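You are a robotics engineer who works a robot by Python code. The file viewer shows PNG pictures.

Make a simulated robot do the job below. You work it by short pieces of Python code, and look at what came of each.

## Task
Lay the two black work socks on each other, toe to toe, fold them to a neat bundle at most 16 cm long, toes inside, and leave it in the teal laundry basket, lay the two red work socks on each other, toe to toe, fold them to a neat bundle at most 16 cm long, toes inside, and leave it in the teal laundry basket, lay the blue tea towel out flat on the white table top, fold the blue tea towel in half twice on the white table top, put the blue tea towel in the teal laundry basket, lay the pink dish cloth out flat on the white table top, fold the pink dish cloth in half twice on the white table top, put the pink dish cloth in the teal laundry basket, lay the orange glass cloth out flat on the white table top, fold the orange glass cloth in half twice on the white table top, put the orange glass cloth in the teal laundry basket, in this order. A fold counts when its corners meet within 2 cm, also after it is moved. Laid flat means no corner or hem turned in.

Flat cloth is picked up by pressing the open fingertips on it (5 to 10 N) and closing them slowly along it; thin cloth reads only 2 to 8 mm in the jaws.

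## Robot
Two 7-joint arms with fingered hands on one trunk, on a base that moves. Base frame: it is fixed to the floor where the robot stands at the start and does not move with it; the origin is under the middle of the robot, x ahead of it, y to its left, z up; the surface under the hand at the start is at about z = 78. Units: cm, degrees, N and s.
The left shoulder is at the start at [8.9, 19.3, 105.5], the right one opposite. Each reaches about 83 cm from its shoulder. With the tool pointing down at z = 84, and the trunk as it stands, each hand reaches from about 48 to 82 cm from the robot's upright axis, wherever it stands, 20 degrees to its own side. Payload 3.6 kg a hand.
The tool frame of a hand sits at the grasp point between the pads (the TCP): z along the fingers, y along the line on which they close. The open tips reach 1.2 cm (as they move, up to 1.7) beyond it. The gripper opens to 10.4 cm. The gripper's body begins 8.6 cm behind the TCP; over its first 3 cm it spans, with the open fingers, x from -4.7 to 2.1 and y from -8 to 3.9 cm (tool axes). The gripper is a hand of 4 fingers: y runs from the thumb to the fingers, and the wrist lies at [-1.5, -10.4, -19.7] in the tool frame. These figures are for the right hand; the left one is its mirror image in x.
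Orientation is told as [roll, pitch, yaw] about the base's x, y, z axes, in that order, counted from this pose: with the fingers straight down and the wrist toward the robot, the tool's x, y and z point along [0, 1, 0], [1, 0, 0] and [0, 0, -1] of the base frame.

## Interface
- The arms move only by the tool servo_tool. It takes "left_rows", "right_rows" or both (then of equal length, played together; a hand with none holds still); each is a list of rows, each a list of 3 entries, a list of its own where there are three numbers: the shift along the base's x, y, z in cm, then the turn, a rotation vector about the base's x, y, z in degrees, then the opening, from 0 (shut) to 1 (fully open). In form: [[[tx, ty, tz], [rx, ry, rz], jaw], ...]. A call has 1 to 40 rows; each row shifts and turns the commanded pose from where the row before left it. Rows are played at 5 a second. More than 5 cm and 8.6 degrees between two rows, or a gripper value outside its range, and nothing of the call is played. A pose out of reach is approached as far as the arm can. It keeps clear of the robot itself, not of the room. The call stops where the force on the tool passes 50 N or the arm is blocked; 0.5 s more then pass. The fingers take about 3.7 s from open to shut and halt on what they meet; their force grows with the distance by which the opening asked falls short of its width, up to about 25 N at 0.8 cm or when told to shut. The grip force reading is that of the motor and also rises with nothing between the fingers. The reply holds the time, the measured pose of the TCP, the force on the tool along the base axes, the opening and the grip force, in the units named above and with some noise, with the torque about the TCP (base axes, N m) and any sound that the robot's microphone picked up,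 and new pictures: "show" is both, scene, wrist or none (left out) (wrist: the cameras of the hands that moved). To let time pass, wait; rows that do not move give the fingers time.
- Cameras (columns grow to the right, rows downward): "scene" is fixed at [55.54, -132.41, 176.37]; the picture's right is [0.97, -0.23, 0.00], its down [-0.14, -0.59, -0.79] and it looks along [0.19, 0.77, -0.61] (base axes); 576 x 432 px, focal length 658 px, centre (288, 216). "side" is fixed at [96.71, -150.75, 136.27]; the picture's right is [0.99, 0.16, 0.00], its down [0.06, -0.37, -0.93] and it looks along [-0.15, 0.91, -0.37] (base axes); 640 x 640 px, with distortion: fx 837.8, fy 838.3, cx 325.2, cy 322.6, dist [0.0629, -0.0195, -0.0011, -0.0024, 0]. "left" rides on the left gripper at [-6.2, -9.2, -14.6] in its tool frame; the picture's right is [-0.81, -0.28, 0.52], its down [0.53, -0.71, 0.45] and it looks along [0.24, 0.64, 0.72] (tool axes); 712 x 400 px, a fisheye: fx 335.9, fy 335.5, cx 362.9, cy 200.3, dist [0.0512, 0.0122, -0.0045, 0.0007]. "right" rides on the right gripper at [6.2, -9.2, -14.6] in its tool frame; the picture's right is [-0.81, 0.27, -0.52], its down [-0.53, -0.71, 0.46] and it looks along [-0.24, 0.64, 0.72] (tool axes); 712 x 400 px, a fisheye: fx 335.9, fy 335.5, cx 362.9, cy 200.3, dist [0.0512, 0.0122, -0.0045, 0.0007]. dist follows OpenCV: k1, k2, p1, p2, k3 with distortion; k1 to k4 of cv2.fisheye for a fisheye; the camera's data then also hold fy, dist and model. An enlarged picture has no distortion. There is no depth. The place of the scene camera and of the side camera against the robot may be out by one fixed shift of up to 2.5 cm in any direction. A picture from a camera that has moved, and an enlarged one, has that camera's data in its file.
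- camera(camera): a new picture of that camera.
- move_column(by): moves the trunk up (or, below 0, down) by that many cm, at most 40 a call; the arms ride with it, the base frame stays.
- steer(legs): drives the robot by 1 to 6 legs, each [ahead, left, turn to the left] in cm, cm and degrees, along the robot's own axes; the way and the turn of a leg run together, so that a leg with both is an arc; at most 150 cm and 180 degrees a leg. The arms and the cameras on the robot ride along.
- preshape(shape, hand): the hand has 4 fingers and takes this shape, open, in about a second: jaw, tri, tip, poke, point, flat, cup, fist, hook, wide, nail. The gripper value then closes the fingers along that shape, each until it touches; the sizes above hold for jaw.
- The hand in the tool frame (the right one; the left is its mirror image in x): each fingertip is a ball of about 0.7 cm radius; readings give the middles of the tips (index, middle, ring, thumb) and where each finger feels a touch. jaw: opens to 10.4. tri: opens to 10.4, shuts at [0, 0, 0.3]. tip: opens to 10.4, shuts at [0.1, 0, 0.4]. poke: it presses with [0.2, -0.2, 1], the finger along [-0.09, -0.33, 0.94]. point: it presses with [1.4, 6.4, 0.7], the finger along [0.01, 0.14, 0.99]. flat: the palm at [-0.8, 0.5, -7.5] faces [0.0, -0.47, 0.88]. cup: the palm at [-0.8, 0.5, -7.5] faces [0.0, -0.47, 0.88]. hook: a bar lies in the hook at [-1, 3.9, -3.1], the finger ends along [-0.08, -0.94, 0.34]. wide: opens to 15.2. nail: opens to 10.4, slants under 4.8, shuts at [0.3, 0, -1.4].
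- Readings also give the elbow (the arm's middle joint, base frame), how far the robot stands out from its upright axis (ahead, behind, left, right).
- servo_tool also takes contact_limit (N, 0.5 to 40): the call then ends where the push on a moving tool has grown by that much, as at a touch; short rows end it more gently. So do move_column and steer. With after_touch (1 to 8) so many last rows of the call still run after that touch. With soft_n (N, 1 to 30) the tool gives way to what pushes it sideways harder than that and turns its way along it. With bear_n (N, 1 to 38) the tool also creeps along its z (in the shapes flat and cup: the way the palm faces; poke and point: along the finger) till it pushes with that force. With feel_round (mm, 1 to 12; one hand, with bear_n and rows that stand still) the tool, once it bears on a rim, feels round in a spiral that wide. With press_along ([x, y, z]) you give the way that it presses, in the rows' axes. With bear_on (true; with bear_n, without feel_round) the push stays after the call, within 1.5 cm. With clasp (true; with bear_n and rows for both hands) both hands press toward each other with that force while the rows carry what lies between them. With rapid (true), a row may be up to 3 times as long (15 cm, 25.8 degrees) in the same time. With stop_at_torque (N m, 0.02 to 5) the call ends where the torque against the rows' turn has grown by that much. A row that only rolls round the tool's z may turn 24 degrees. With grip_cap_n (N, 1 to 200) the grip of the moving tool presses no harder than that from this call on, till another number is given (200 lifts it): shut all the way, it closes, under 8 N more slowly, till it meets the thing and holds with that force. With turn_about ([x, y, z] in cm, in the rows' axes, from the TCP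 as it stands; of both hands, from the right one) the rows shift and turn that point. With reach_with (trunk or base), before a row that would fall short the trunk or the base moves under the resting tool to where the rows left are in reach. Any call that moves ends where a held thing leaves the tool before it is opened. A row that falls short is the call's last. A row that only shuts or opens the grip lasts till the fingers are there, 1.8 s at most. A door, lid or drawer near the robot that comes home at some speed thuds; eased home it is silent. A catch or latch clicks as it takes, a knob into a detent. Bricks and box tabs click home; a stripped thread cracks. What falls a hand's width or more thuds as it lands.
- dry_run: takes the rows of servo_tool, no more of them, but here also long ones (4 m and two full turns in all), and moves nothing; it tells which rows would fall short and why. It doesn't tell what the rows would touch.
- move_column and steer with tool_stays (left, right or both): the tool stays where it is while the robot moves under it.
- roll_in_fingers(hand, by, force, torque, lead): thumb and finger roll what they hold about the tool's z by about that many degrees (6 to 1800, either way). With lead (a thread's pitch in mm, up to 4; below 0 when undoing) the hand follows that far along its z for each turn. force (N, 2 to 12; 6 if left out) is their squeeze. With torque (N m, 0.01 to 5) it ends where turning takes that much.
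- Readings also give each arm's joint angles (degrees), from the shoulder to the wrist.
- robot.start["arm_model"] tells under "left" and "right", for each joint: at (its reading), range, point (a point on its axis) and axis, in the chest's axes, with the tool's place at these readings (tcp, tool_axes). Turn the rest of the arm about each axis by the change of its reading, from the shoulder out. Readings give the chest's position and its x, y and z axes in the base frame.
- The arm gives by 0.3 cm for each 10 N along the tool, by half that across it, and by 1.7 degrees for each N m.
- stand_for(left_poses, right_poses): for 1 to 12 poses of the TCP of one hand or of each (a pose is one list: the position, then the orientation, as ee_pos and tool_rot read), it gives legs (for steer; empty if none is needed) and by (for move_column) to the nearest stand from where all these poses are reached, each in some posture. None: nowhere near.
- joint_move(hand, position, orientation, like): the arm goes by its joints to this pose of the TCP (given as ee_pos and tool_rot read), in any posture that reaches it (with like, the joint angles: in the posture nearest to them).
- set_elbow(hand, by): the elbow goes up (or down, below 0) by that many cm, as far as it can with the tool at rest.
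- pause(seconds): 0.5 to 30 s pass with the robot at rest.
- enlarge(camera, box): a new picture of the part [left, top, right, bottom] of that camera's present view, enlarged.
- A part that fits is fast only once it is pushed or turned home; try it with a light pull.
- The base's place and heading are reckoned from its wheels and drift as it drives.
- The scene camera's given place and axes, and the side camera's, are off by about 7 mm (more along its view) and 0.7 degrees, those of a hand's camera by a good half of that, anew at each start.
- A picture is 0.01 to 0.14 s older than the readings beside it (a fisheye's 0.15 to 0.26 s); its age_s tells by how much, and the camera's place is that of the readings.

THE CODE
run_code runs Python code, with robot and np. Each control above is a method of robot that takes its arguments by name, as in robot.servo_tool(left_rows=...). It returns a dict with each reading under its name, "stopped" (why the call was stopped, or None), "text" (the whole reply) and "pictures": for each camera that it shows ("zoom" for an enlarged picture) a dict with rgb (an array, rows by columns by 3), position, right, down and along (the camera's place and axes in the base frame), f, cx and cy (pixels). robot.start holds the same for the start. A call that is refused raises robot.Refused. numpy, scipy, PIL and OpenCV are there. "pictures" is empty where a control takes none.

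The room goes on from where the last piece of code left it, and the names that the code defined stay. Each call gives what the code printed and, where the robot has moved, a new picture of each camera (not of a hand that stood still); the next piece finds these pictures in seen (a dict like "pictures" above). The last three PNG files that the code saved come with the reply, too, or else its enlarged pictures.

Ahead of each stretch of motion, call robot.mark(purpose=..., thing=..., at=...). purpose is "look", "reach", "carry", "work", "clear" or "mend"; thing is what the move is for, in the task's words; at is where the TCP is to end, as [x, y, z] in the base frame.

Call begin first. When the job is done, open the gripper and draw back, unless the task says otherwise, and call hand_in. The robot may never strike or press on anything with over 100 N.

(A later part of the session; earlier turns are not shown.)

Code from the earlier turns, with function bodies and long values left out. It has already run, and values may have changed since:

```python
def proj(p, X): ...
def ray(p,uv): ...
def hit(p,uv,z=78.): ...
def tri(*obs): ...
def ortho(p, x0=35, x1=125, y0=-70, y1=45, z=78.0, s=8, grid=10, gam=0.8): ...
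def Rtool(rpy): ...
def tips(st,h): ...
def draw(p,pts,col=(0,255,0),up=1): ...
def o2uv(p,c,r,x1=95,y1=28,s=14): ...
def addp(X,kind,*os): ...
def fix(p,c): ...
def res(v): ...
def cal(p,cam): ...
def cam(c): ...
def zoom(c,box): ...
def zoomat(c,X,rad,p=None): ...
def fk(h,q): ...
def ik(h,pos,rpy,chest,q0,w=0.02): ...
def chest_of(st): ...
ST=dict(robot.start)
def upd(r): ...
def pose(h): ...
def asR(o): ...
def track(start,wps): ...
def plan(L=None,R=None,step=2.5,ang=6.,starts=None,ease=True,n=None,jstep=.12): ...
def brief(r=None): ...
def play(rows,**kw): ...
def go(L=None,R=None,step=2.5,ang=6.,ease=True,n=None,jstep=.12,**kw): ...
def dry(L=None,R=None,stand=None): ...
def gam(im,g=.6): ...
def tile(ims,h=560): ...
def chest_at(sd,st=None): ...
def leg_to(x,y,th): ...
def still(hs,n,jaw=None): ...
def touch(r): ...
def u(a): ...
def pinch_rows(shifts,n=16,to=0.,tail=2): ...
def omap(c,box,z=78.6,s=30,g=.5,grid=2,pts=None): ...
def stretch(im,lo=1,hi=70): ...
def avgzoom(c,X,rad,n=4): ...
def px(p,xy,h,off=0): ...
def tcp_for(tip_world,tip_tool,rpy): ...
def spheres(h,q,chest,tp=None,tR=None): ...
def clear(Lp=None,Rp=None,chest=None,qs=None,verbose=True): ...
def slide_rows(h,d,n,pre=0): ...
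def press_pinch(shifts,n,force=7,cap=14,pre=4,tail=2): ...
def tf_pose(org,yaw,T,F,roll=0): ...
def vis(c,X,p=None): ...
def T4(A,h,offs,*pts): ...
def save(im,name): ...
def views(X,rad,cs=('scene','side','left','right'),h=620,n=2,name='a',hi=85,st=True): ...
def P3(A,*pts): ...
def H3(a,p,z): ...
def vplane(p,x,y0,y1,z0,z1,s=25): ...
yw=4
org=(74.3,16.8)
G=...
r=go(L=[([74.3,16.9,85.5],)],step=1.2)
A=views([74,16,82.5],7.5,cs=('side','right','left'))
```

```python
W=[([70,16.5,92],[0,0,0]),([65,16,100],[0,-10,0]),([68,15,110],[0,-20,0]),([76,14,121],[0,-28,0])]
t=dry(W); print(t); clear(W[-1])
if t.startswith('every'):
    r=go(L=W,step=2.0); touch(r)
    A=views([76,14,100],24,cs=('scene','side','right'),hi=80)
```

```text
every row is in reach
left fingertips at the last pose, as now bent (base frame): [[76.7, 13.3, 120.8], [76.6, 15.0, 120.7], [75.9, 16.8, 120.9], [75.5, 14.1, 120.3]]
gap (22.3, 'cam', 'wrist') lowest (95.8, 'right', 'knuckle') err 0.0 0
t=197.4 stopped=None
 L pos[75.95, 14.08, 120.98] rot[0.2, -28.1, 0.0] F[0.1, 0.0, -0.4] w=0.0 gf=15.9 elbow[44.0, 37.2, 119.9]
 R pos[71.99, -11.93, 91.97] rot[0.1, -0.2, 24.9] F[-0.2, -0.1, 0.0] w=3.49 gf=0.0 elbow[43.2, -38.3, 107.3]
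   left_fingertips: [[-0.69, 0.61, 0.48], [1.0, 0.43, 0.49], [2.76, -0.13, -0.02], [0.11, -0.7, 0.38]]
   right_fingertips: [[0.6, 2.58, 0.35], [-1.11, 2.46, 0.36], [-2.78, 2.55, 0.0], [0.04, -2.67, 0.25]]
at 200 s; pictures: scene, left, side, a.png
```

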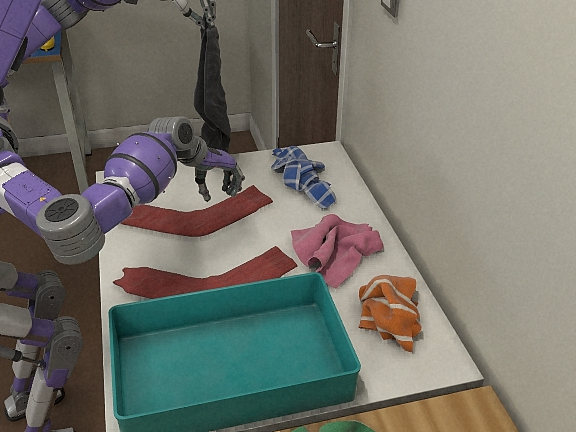

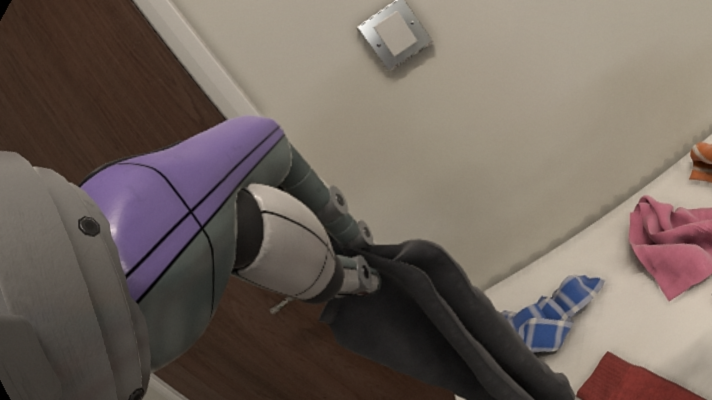

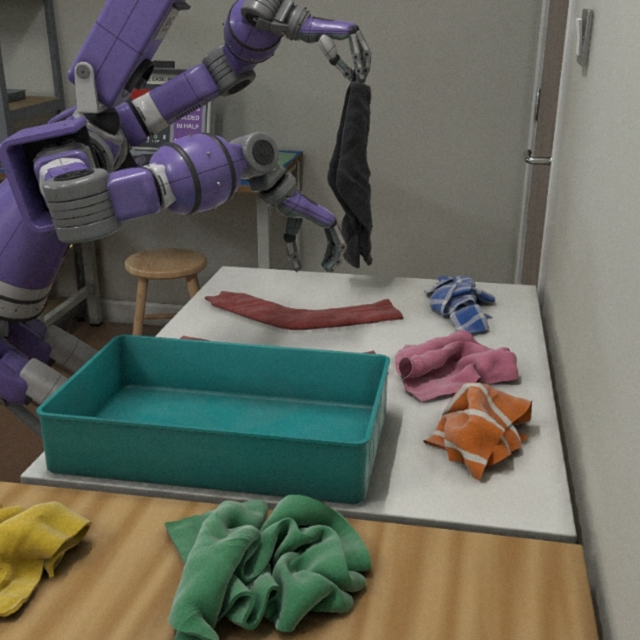

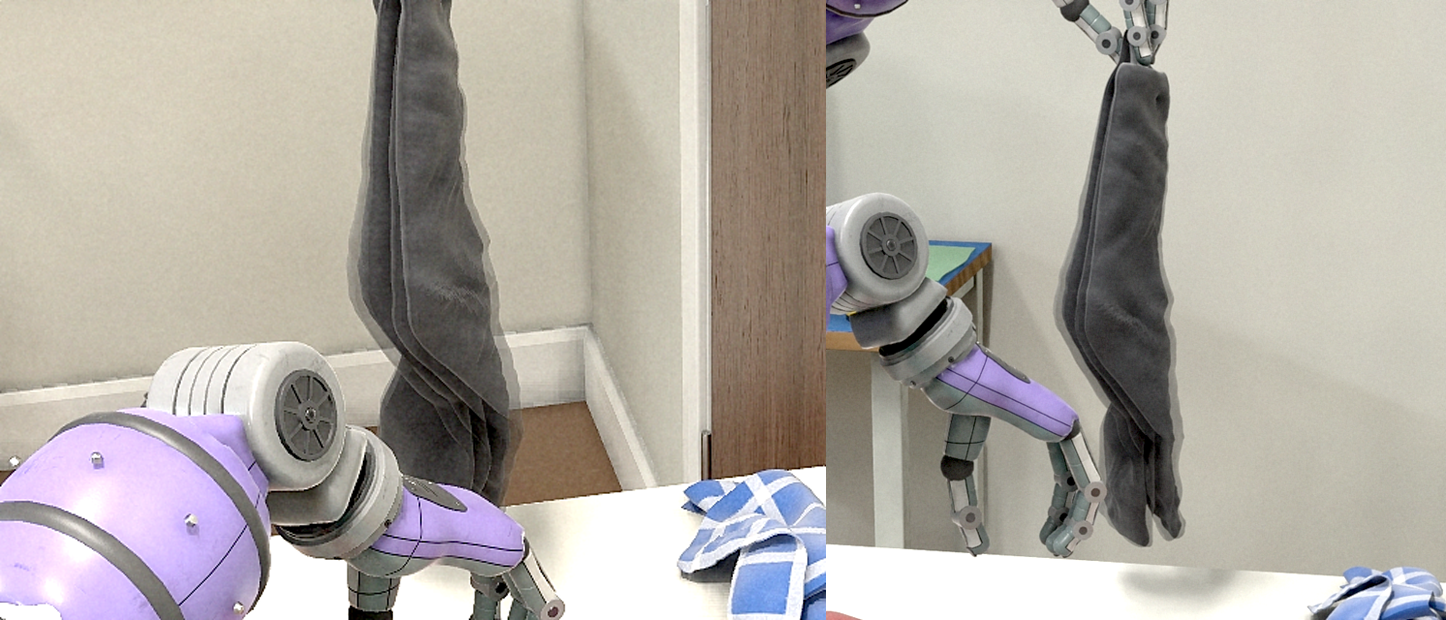

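```python
r=upd(robot.pause(seconds=1.5))
A=views([75,16,87],11,cs=('side','right','left'),n=1,hi=80)
z=zoom('right',[0,0,330,200]); save(stretch(z['rgb']),'b')
```

```text
at 202 s; pictures: scene, side, a.png, b.png
```

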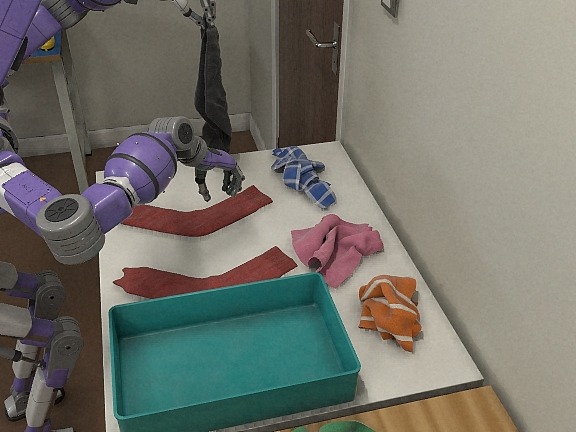

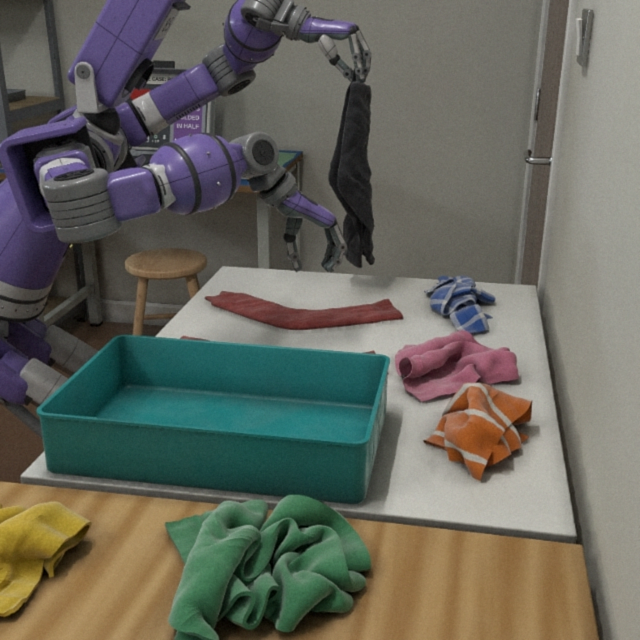

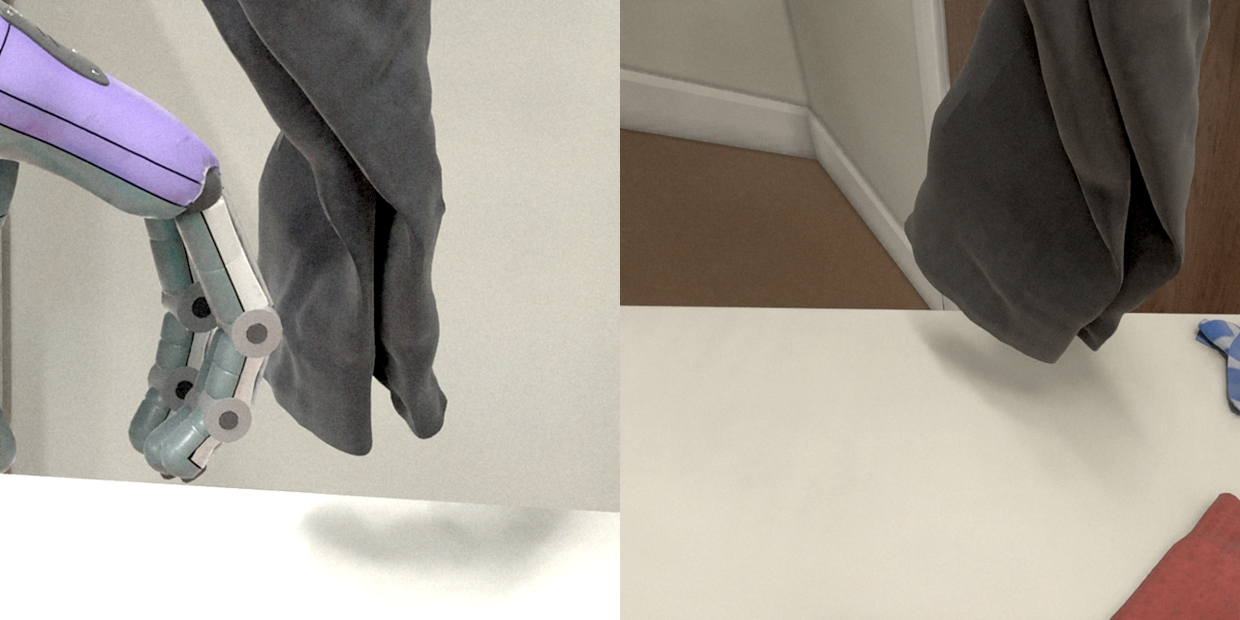

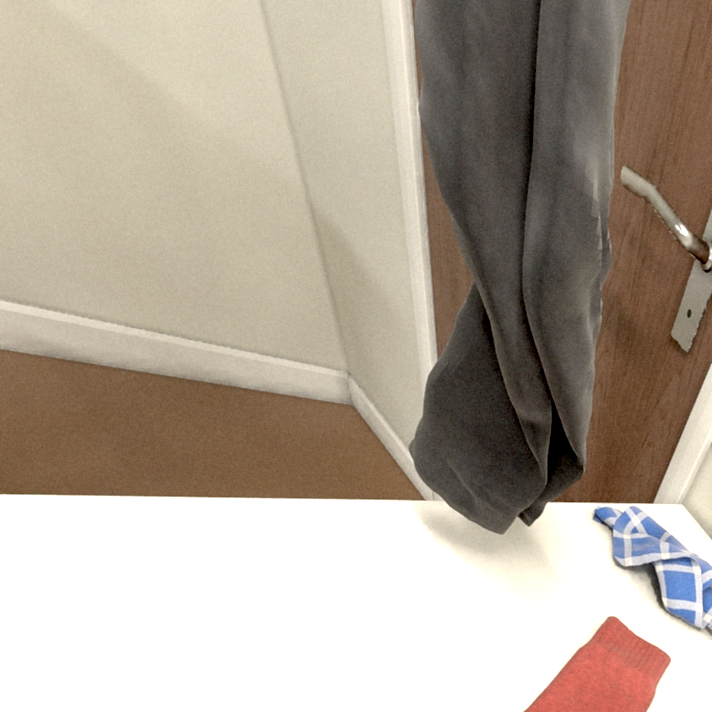

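```python
print('outer cuff low corner',P3(A,(363,455),(1052,362))); print('inner low corner',P3(A,(428,438),(1096,350))); print('outer other corner',H3(A[1],(912,245),84),H3(A[1],(912,245),85), P3(A,(262,372),(912,250)))
```

```text
outer cuff low corner (array([77.08, 15.89, 82.28]), [0.02, 0.02])
inner low corner (array([79.42, 15.66, 83.14]), [0.01, 0.01])
outer other corner [73.6  22.07 84.  ] [73.04 20.64 85.  ] (array([72.98, 21.1 , 83.96]), [0.48, 0.48])
at 202 s; pictures: none, as the robot has not moved
```

```python
W=[([80.5,14.5,119],[0,-28,0]),([80,14.5,116],),([74.5,15.3,111],[0,-22,0]),([66.5,16.8,103.5],[0,-15,-3]),([59,17.7,95.5],[0,-8,-5])]
t=dry(W+[([62,17,94],[0,0,0]),([72,15,81],[0,20,18])]); print(t); clear(W[-1])
if t.startswith('every'):
    robot.mark(purpose='mend',thing='black work socks (lay and refold)',at=[72,15,81])
    r=go(L=W[:1],step=1.2); r=go(L=W[1:],step=1.6)
    A=views([69,14,83],16,cs=('side','right','left'),n=1)
    save(omap('right',(54,86,0,26),z=78.6,s=22),'b')
```

```text
every row is in reach
left fingertips at the last pose, as now bent (base frame): [[72.6, 14.4, 80.3], [71.9, 16.0, 80.4], [71.0, 17.6, 81.0], [71.2, 14.8, 80.9]]
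gap (20.5, 'cam', 'cam') lowest (95.9, 'right', 'knuckle') err 0.0 0
t=203.7 stopped=None
 L pos[80.51, 14.5, 118.98] rot[0.2, -28.1, 0.0] F[-0.2, 0.2, -0.4] w=0.0 gf=16.3 elbow[45.2, 35.7, 118.6]
 R pos[72.0, -11.93, 91.97] rot[0.1, -0.2, 24.9] F[0.2, -0.1, 0.0] w=3.49 gf=0.1 elbow[43.2, -38.3, 107.3]
t=208.7 stopped=None
 L pos[58.91, 17.68, 95.56] rot[-0.1, -7.9, -4.9] F[-0.1, 0.1, -0.2] w=0.0 gf=16.0 elbow[40.2, 48.3, 109.2]
 R pos[71.99, -11.94, 91.97] rot[0.1, -0.2, 24.9] F[0.1, 0.1, 0.1] w=3.49 gf=0.1 elbow[43.2, -38.3, 107.3]
at 209 s; pictures: scene, left, side, a.png, b.png
```

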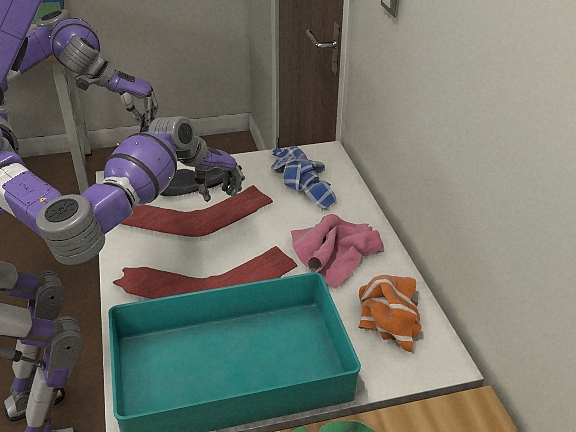

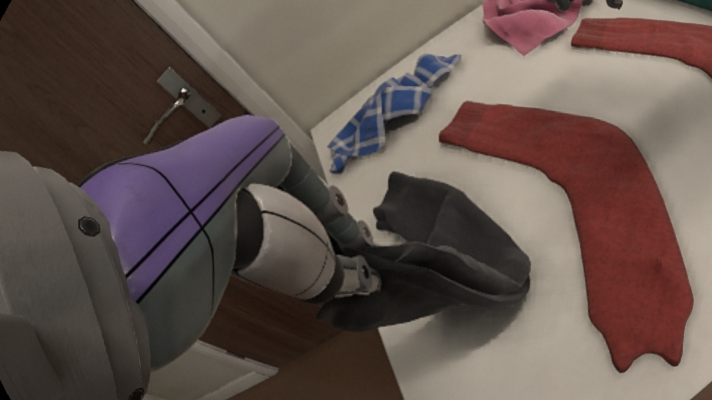

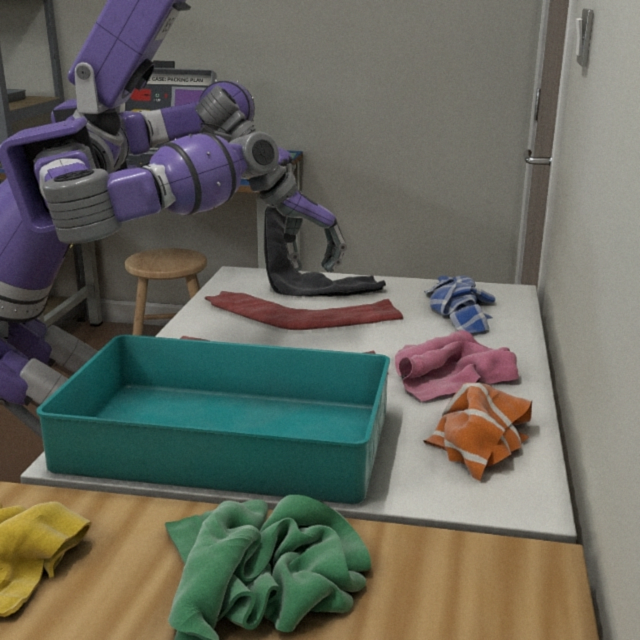

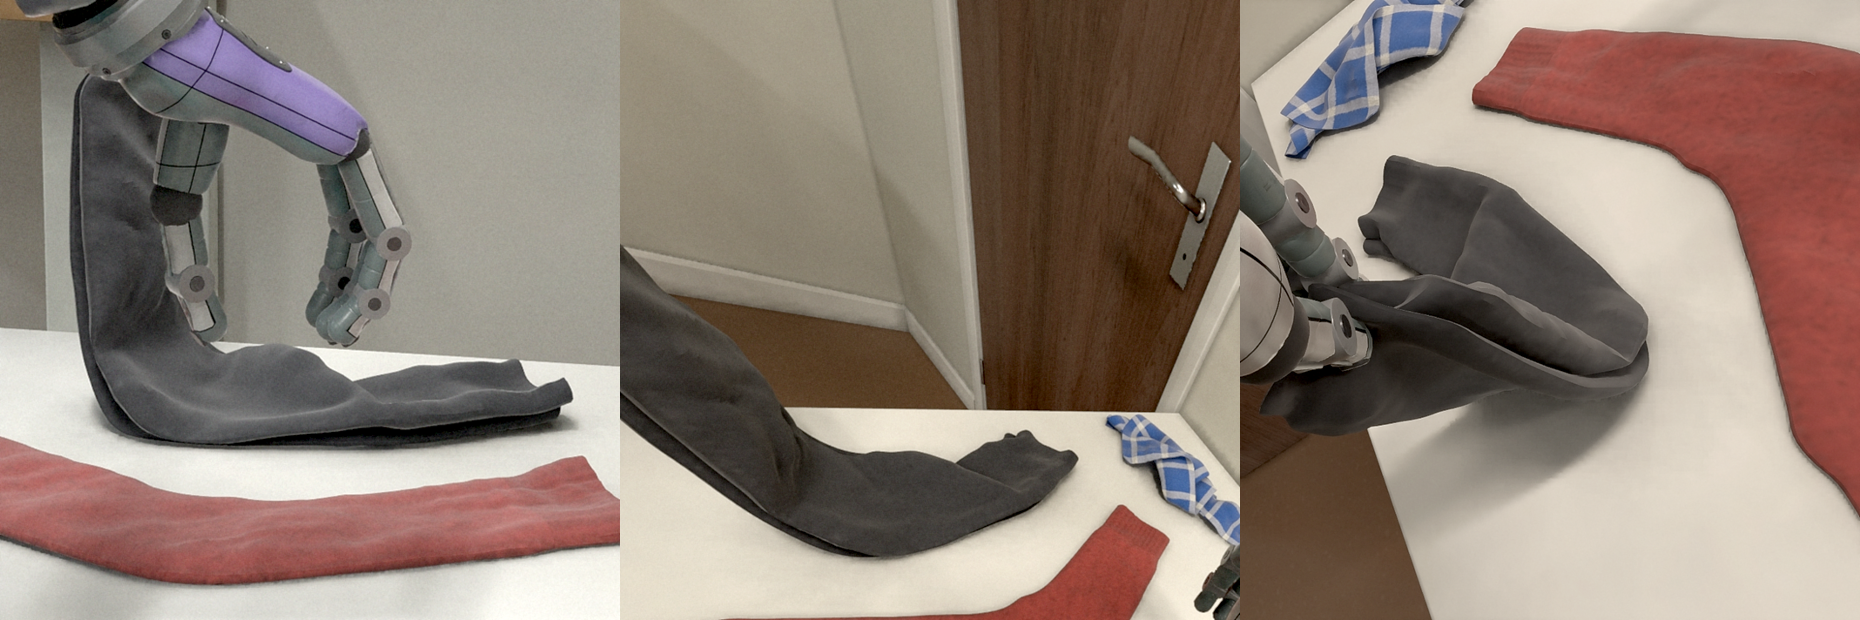

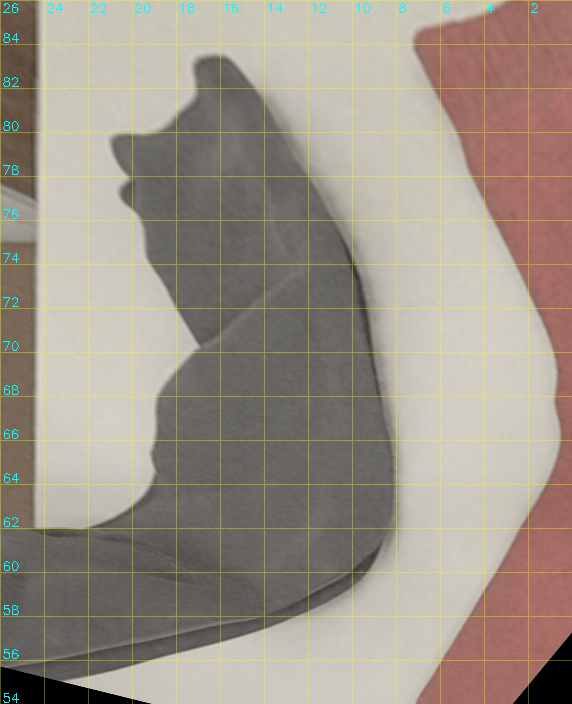

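```python
W=[([64,15,102],[0,-14,0]),([71.5,13.3,109],[0,-20,8])]
W2=[([66,11.5,104],[0,-15,10]),([60.5,11.8,98.5],[0,-10,5]),([57.5,14,95.3],[0,-8,0])]
t=dry(W+W2); print(t); clear(W2[0]); clear(W2[1])
if t.startswith('every'):
    r=go(L=W,step=2.0); r=go(L=W2,step=1.6)
    A=views([69,12,83],16,cs=('side','right','left'),n=1)
    save(omap('right',(54,86,0,26),z=78.6,s=22),'b')
```

```text
every row is in reach
left fingertips at the last pose, as now bent (base frame): [[58.2, 13.3, 94.9], [58.0, 15.0, 94.8], [57.5, 16.8, 95.2], [56.9, 14.1, 94.8]]
gap (11.1, 'cam', 'cam') lowest (95.9, 'right', 'knuckle') err 0.0 0
gap (13.2, 'cam', 'cam') lowest (95.9, 'right', 'knuckle') err 0.0 0
t=211.7 stopped=None
 L pos[71.52, 13.31, 108.99] rot[-0.2, -19.8, 8.0] F[-0.1, 0.0, -0.3] w=0.0 gf=16.5 elbow[45.0, 38.6, 116.3]
 R pos[71.99, -11.93, 91.98] rot[0.1, -0.2, 24.9] F[0.4, -0.1, 0.1] w=3.49 gf=0.0 elbow[43.2, -38.3, 107.2]
t=215.2 stopped=None
 L pos[57.52, 13.97, 95.3] rot[0.2, -8.1, 0.0] F[-0.1, -0.2, -0.2] w=0.0 gf=16.1 elbow[43.6, 44.2, 110.2]
 R pos[71.99, -11.94, 91.98] rot[0.1, -0.2, 24.9] F[0.2, 0.1, 0.2] w=3.49 gf=0.1 elbow[43.2, -38.3, 107.3]
at 216 s; pictures: scene, left, side, a.png, b.png
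```

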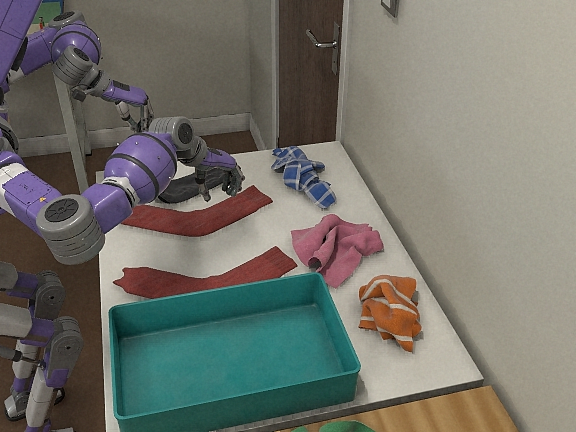

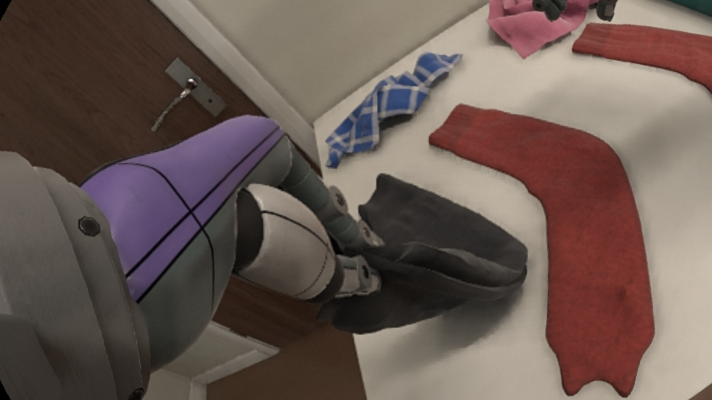

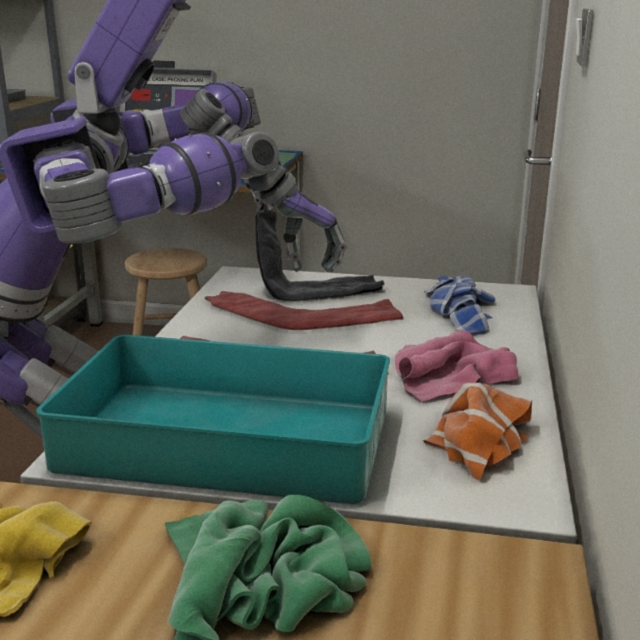

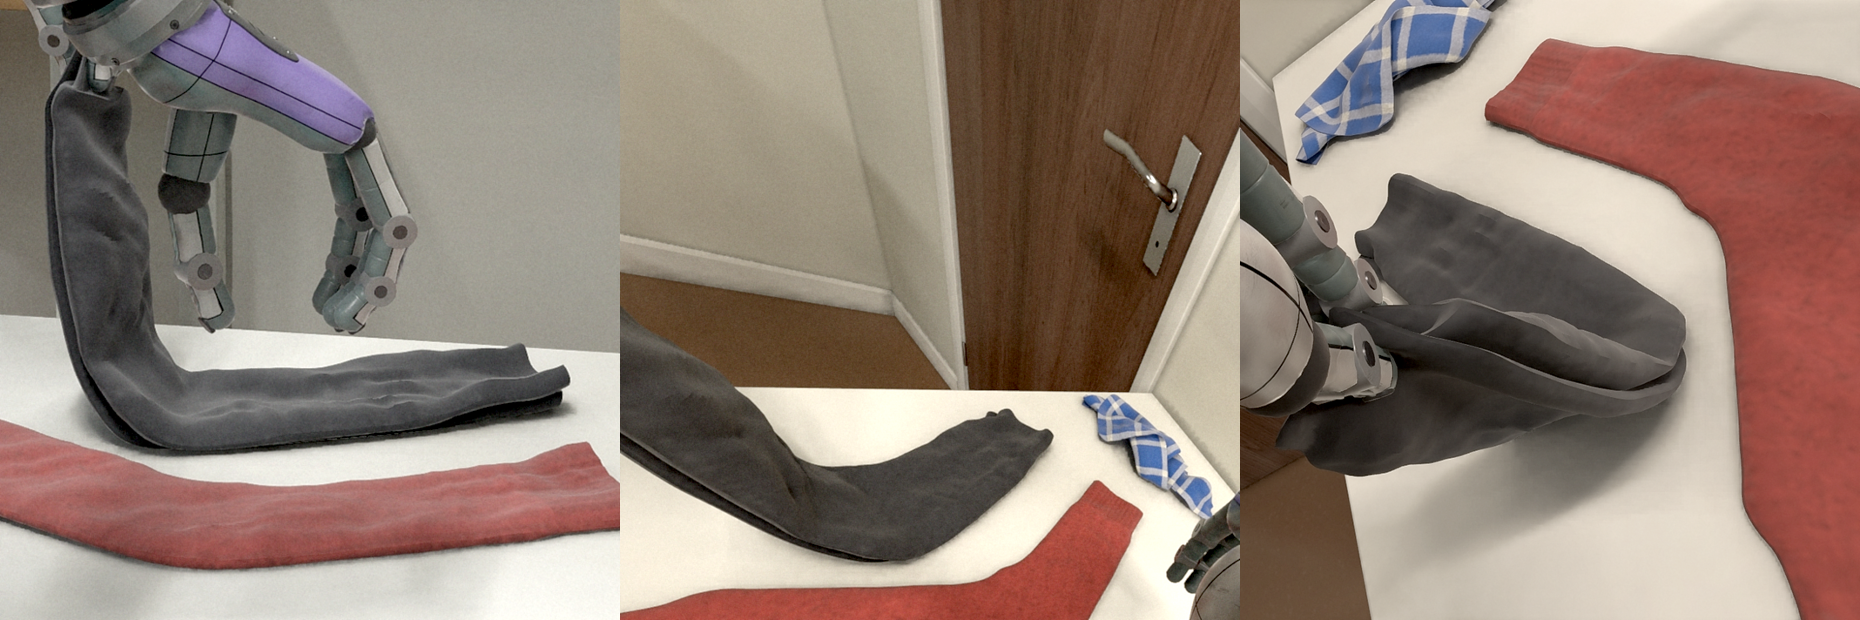

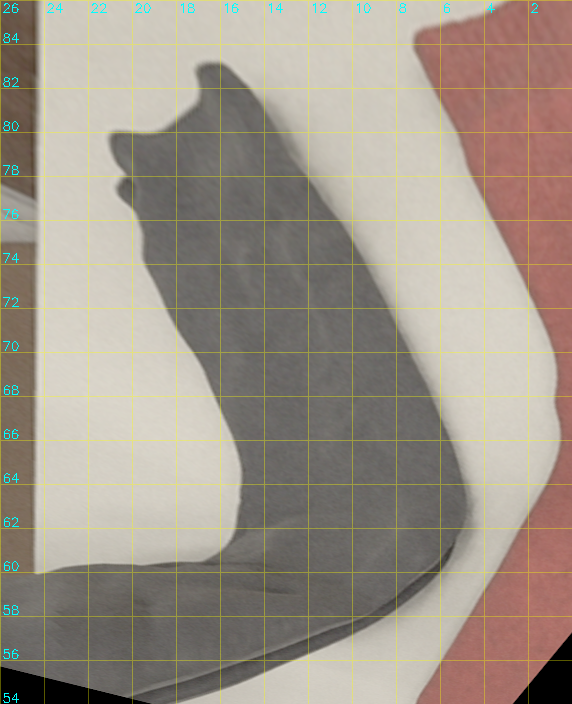

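```python
W=[([58,13.7,93.6],[0,-4,2]),([64,13,91.3],[0,5,9]),([70,13.9,86.3],[0,18,17]),([72.8,14.7,81.6],[0,28,20])]
t=dry(W); print(t); clear(W[-1])
if t.startswith('every'):
    r=go(L=W,step=1.6)
    A=views([69,13,80],14,cs=('side','right','left'),n=1)
    save(omap('right',(54,86,0,26),z=79.3,s=22),'b')
```

```text
every row is in reach
left fingertips at the last pose, as now bent (base frame): [[73.3, 14.2, 80.9], [72.6, 15.7, 80.9], [71.8, 17.3, 81.6], [72.0, 14.5, 81.6]]
gap (14.0, 'cam', 'knuckle') lowest (83.8, 'left', 'knuckle') err 0.0 0
t=219.1 stopped=None
 L pos[72.86, 14.75, 81.55] rot[-0.5, 28.1, 20.0] F[-0.2, -0.1, 0.3] w=0.0 gf=15.8 elbow[48.8, 33.2, 103.0]
 R pos[71.99, -11.92, 91.98] rot[0.1, -0.2, 24.9] F[0.2, -0.1, 0.1] w=3.49 gf=0.0 elbow[43.2, -38.3, 107.3]
at 219 s; pictures: scene, left, side, a.png, b.png
```

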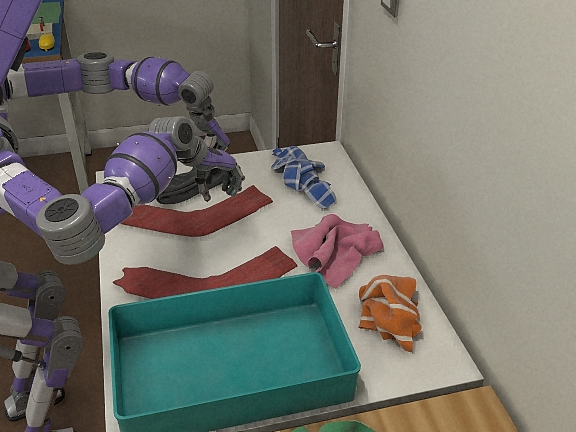

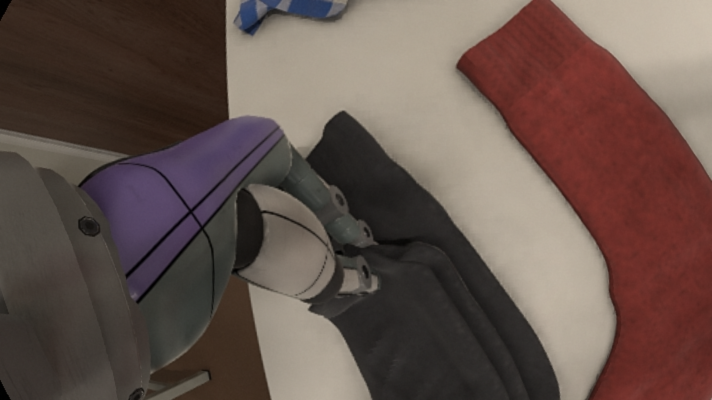

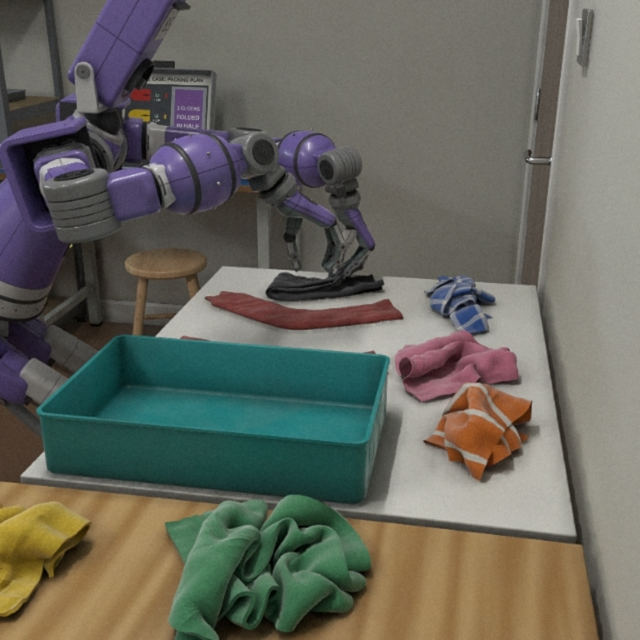

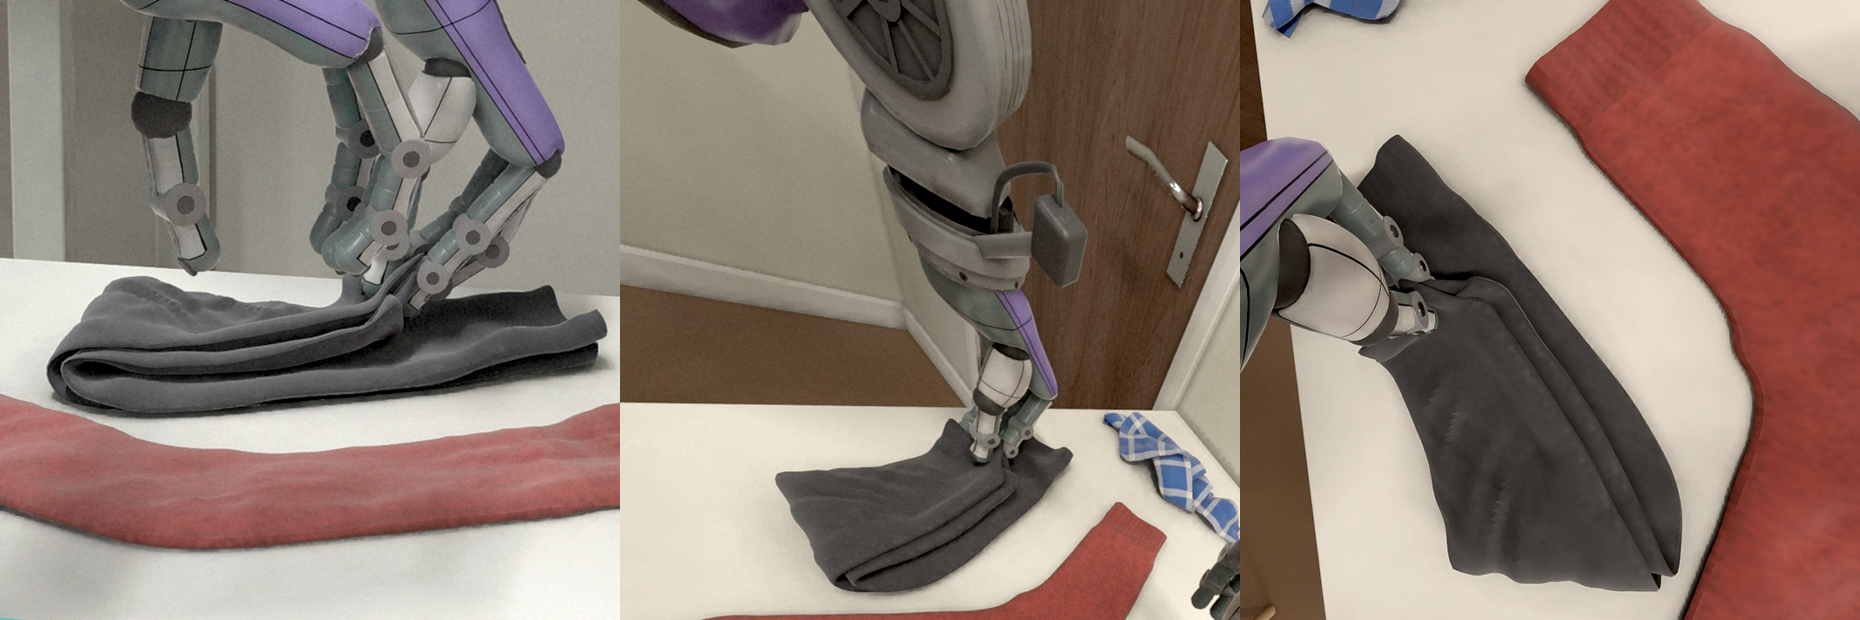

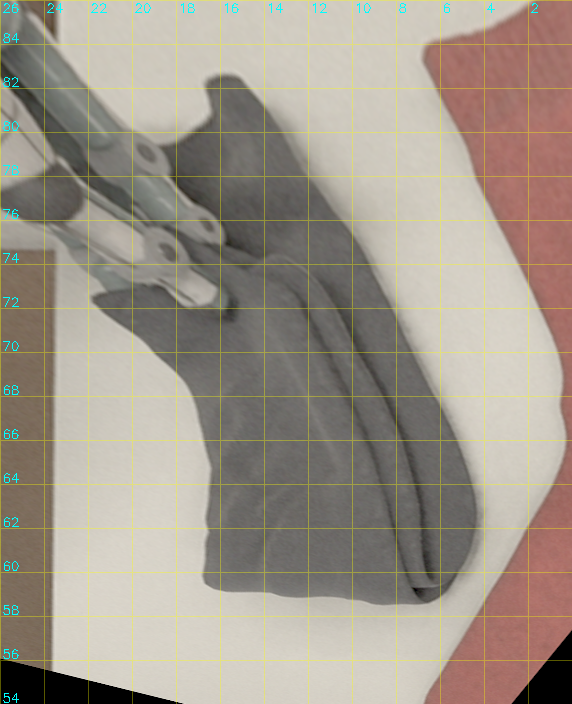

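```python
r=go(L=[([73.3,13.4,80.7],[0,22,15]),([74.6,13.7,80.6],[0,6,15],.2),([76,14.1,80.6],[0,-4,15],.27)],step=.6,ang=4,jstep=.05,contact_limit=8)
robot.mark(purpose='reach',thing='heel fold of the black work socks',at=[60,11,80])
Lw=[([76,14.3,85],[0,-2,12],.3),([70,24,92],[0,0,5],.4),([62,32,94],[0,0,-5],.5),([60,34,94],[0,0,-5],.5)]
Rw=[([71.8,-11.5,92],[0,0,25]),([69,-6,91],[0,0,22]),([63,5,88],[0,-8,12],.42),([59.8,11.0,85],[0,-11,6],.42)]
for a,b in zip(Lw,Rw): clear(a,b)
t=dry(Lw,Rw); print(t)
if t.startswith('every'):
    r=go(L=Lw,R=Rw,step=3)
    save(tile([omap('right',(54,86,2,26),z=79.3,s=22,pts=tips(ST,'right')),omap('left',(54,86,2,26),z=79.3,s=22),stretch(avgzoom('side',[69,13,80],14,2)['rgb'],1,90)],700),'b')
```

```text
t=221.9 stopped=None
 L pos[76.01, 14.02, 80.66] rot[0.4, -4.0, 14.8] F[-0.4, 0.0, 0.2] w=2.86 gf=0.0 elbow[48.0, 36.1, 102.6]
 R pos[71.99, -11.93, 91.97] rot[0.1, -0.2, 24.9] F[0.1, 0.0, 0.3] w=3.49 gf=0.1 elbow[43.2, -38.3, 107.2]
gap (12.4, 'cam', 'knuckle') lowest (88.8, 'left', 'knuckle') err 0.0 0.0
gap (14.4, 'cam', 'cam') lowest (95.4, 'right', 'knuckle') err 0.0 0.0
gap (13.6, 'cam', 'cam') lowest (91.8, 'right', 'knuckle') err 0.0 0.0
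gap (11.1, 'cam', 'cam') lowest (89.0, 'right', 'knuckle') err 0.0 0.0
every row is in reach
left fingertips at the last pose, as now bent (base frame): [[62.0, 33.3, 93.6], [62.2, 35.0, 93.6], [62.4, 36.6, 93.9], [57.8, 34.2, 93.7]]
right fingertips at the last pose, as now bent (base frame): [[62.3, 11.9, 85.1], [62.5, 10.2, 85.1], [62.7, 8.5, 85.5], [57.4, 10.7, 84.2]]
t=225.4 stopped=None
 L pos[59.95, 34.03, 94.0] rot[0.1, -0.2, -4.8] F[0.0, 0.0, 0.1] w=5.09 gf=0.0 elbow[28.8, 55.7, 107.7]
 R pos[59.81, 10.95, 85.0] rot[-0.4, -11.1, 6.3] F[-0.4, -0.5, 0.7] w=4.27 gf=0.0 elbow[58.3, -17.8, 106.5]
at 225 s; pictures: scene, right, left, side, b.png
```

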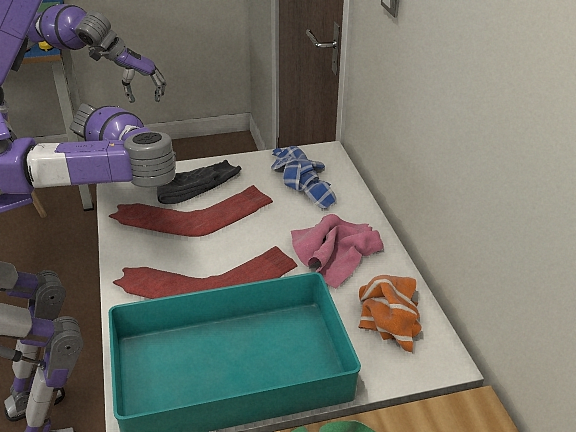

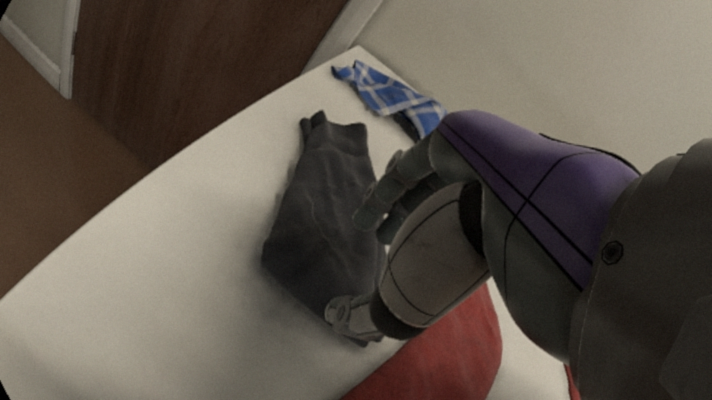

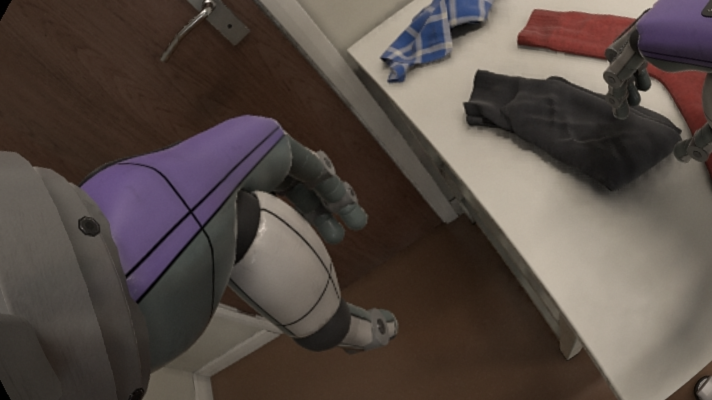

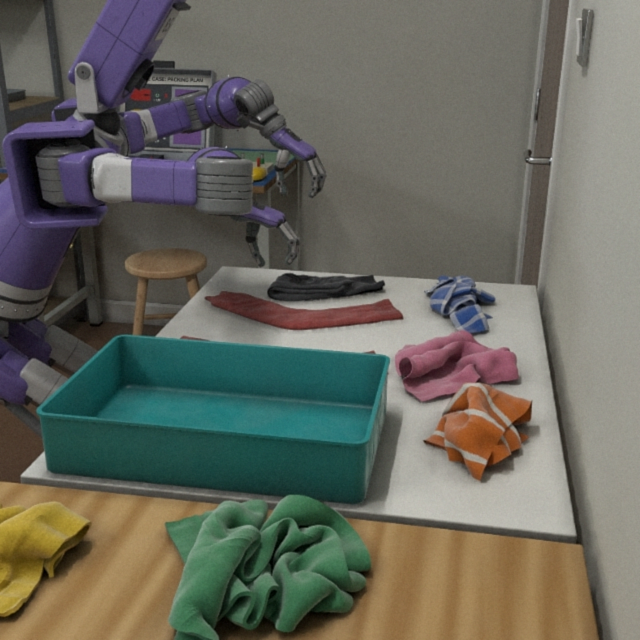

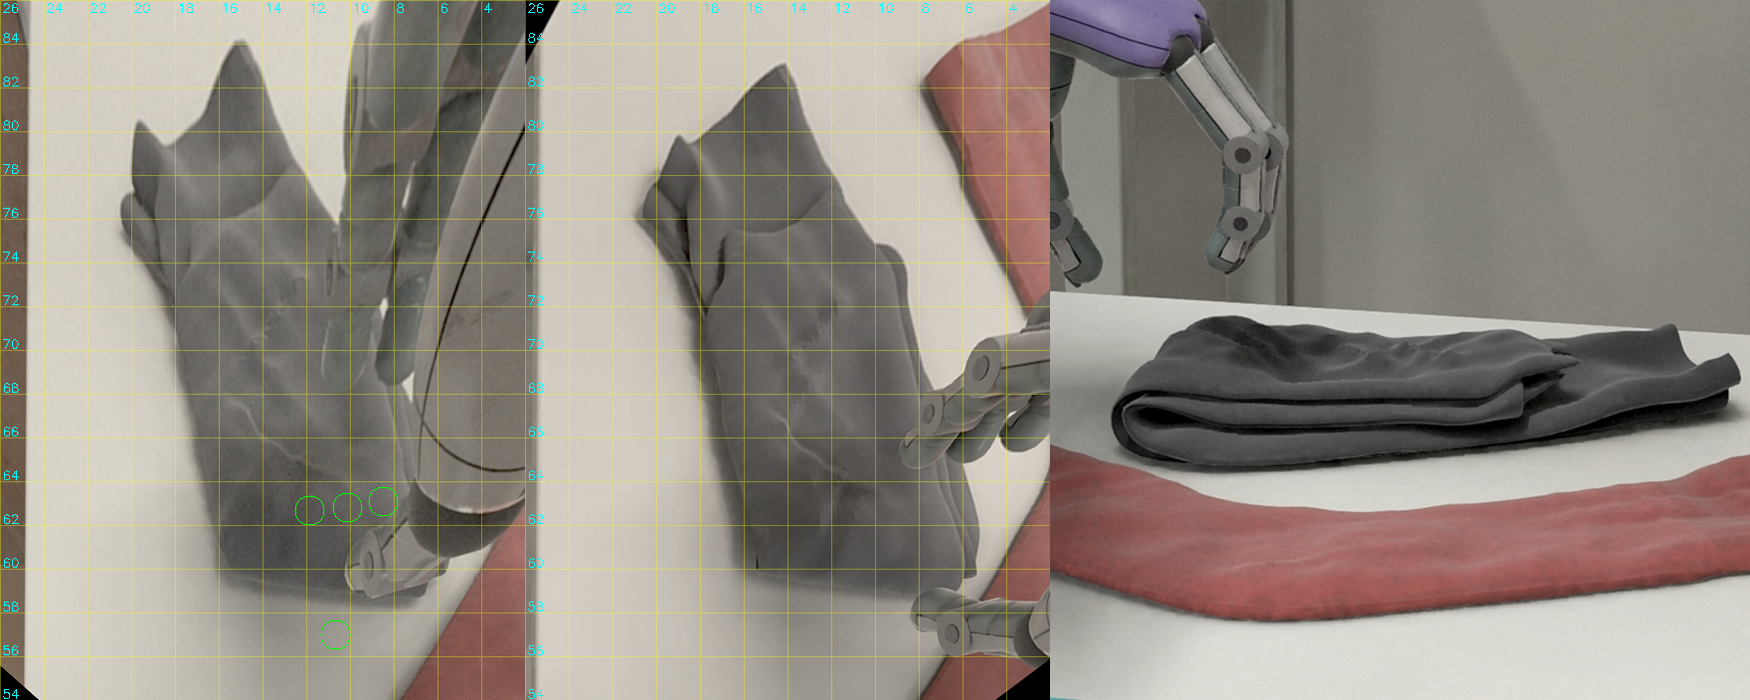

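```python
import time
brief()
s=cam('scene'); sd=cam('side'); r=cam('right')
save(s['rgb'],'a.png'); save(sd['rgb'],'b.png'); save(r['rgb'],'c.png')
```

```text
t=225.4 stopped=None
 L pos[59.95, 34.03, 94.0] rot[0.1, -0.2, -4.8] F[0.0, 0.0, 0.1] w=5.09 gf=0.0 elbow[28.8, 55.7, 107.7]
 R pos[59.81, 10.95, 85.0] rot[-0.4, -11.1, 6.3] F[-0.4, -0.5, 0.7] w=4.27 gf=0.0 elbow[58.3, -17.8, 106.5]
at 225 s; pictures: a.png.png, b.png.png, c.png.png
```

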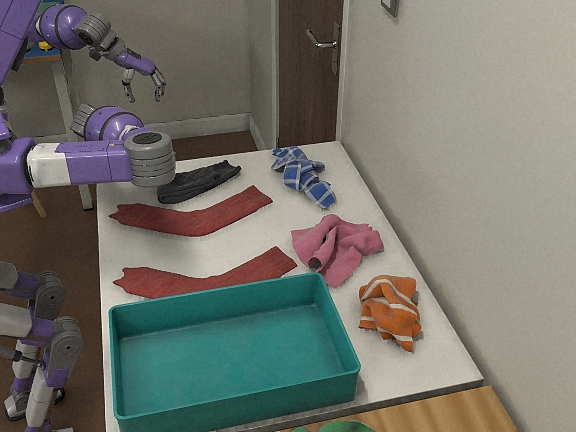

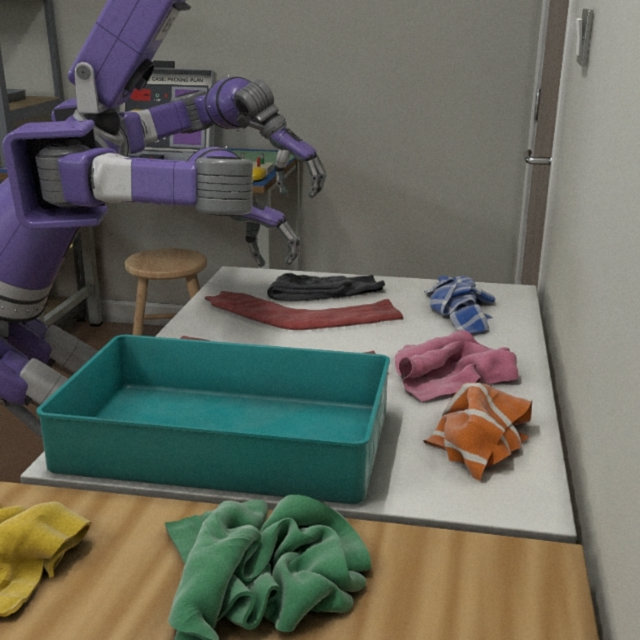

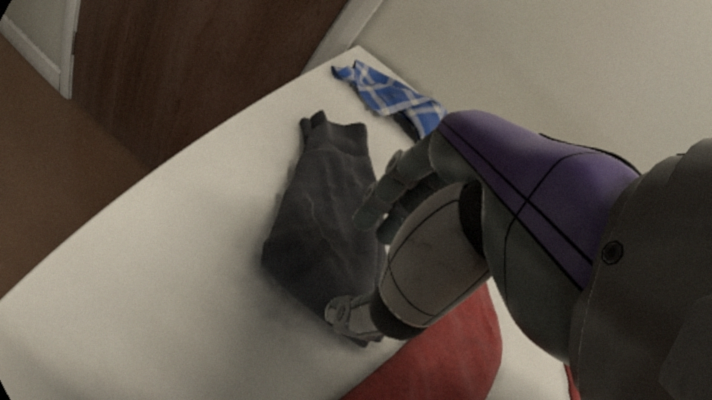

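```python
m=omap('right',(52,88,0,26),z=79.5,s=25)
save(m,'a')
m=omap('left',(52,88,0,26),z=79.5,s=25)
save(m,'b')
```

```text
at 225 s; pictures: a.png, b.png
```

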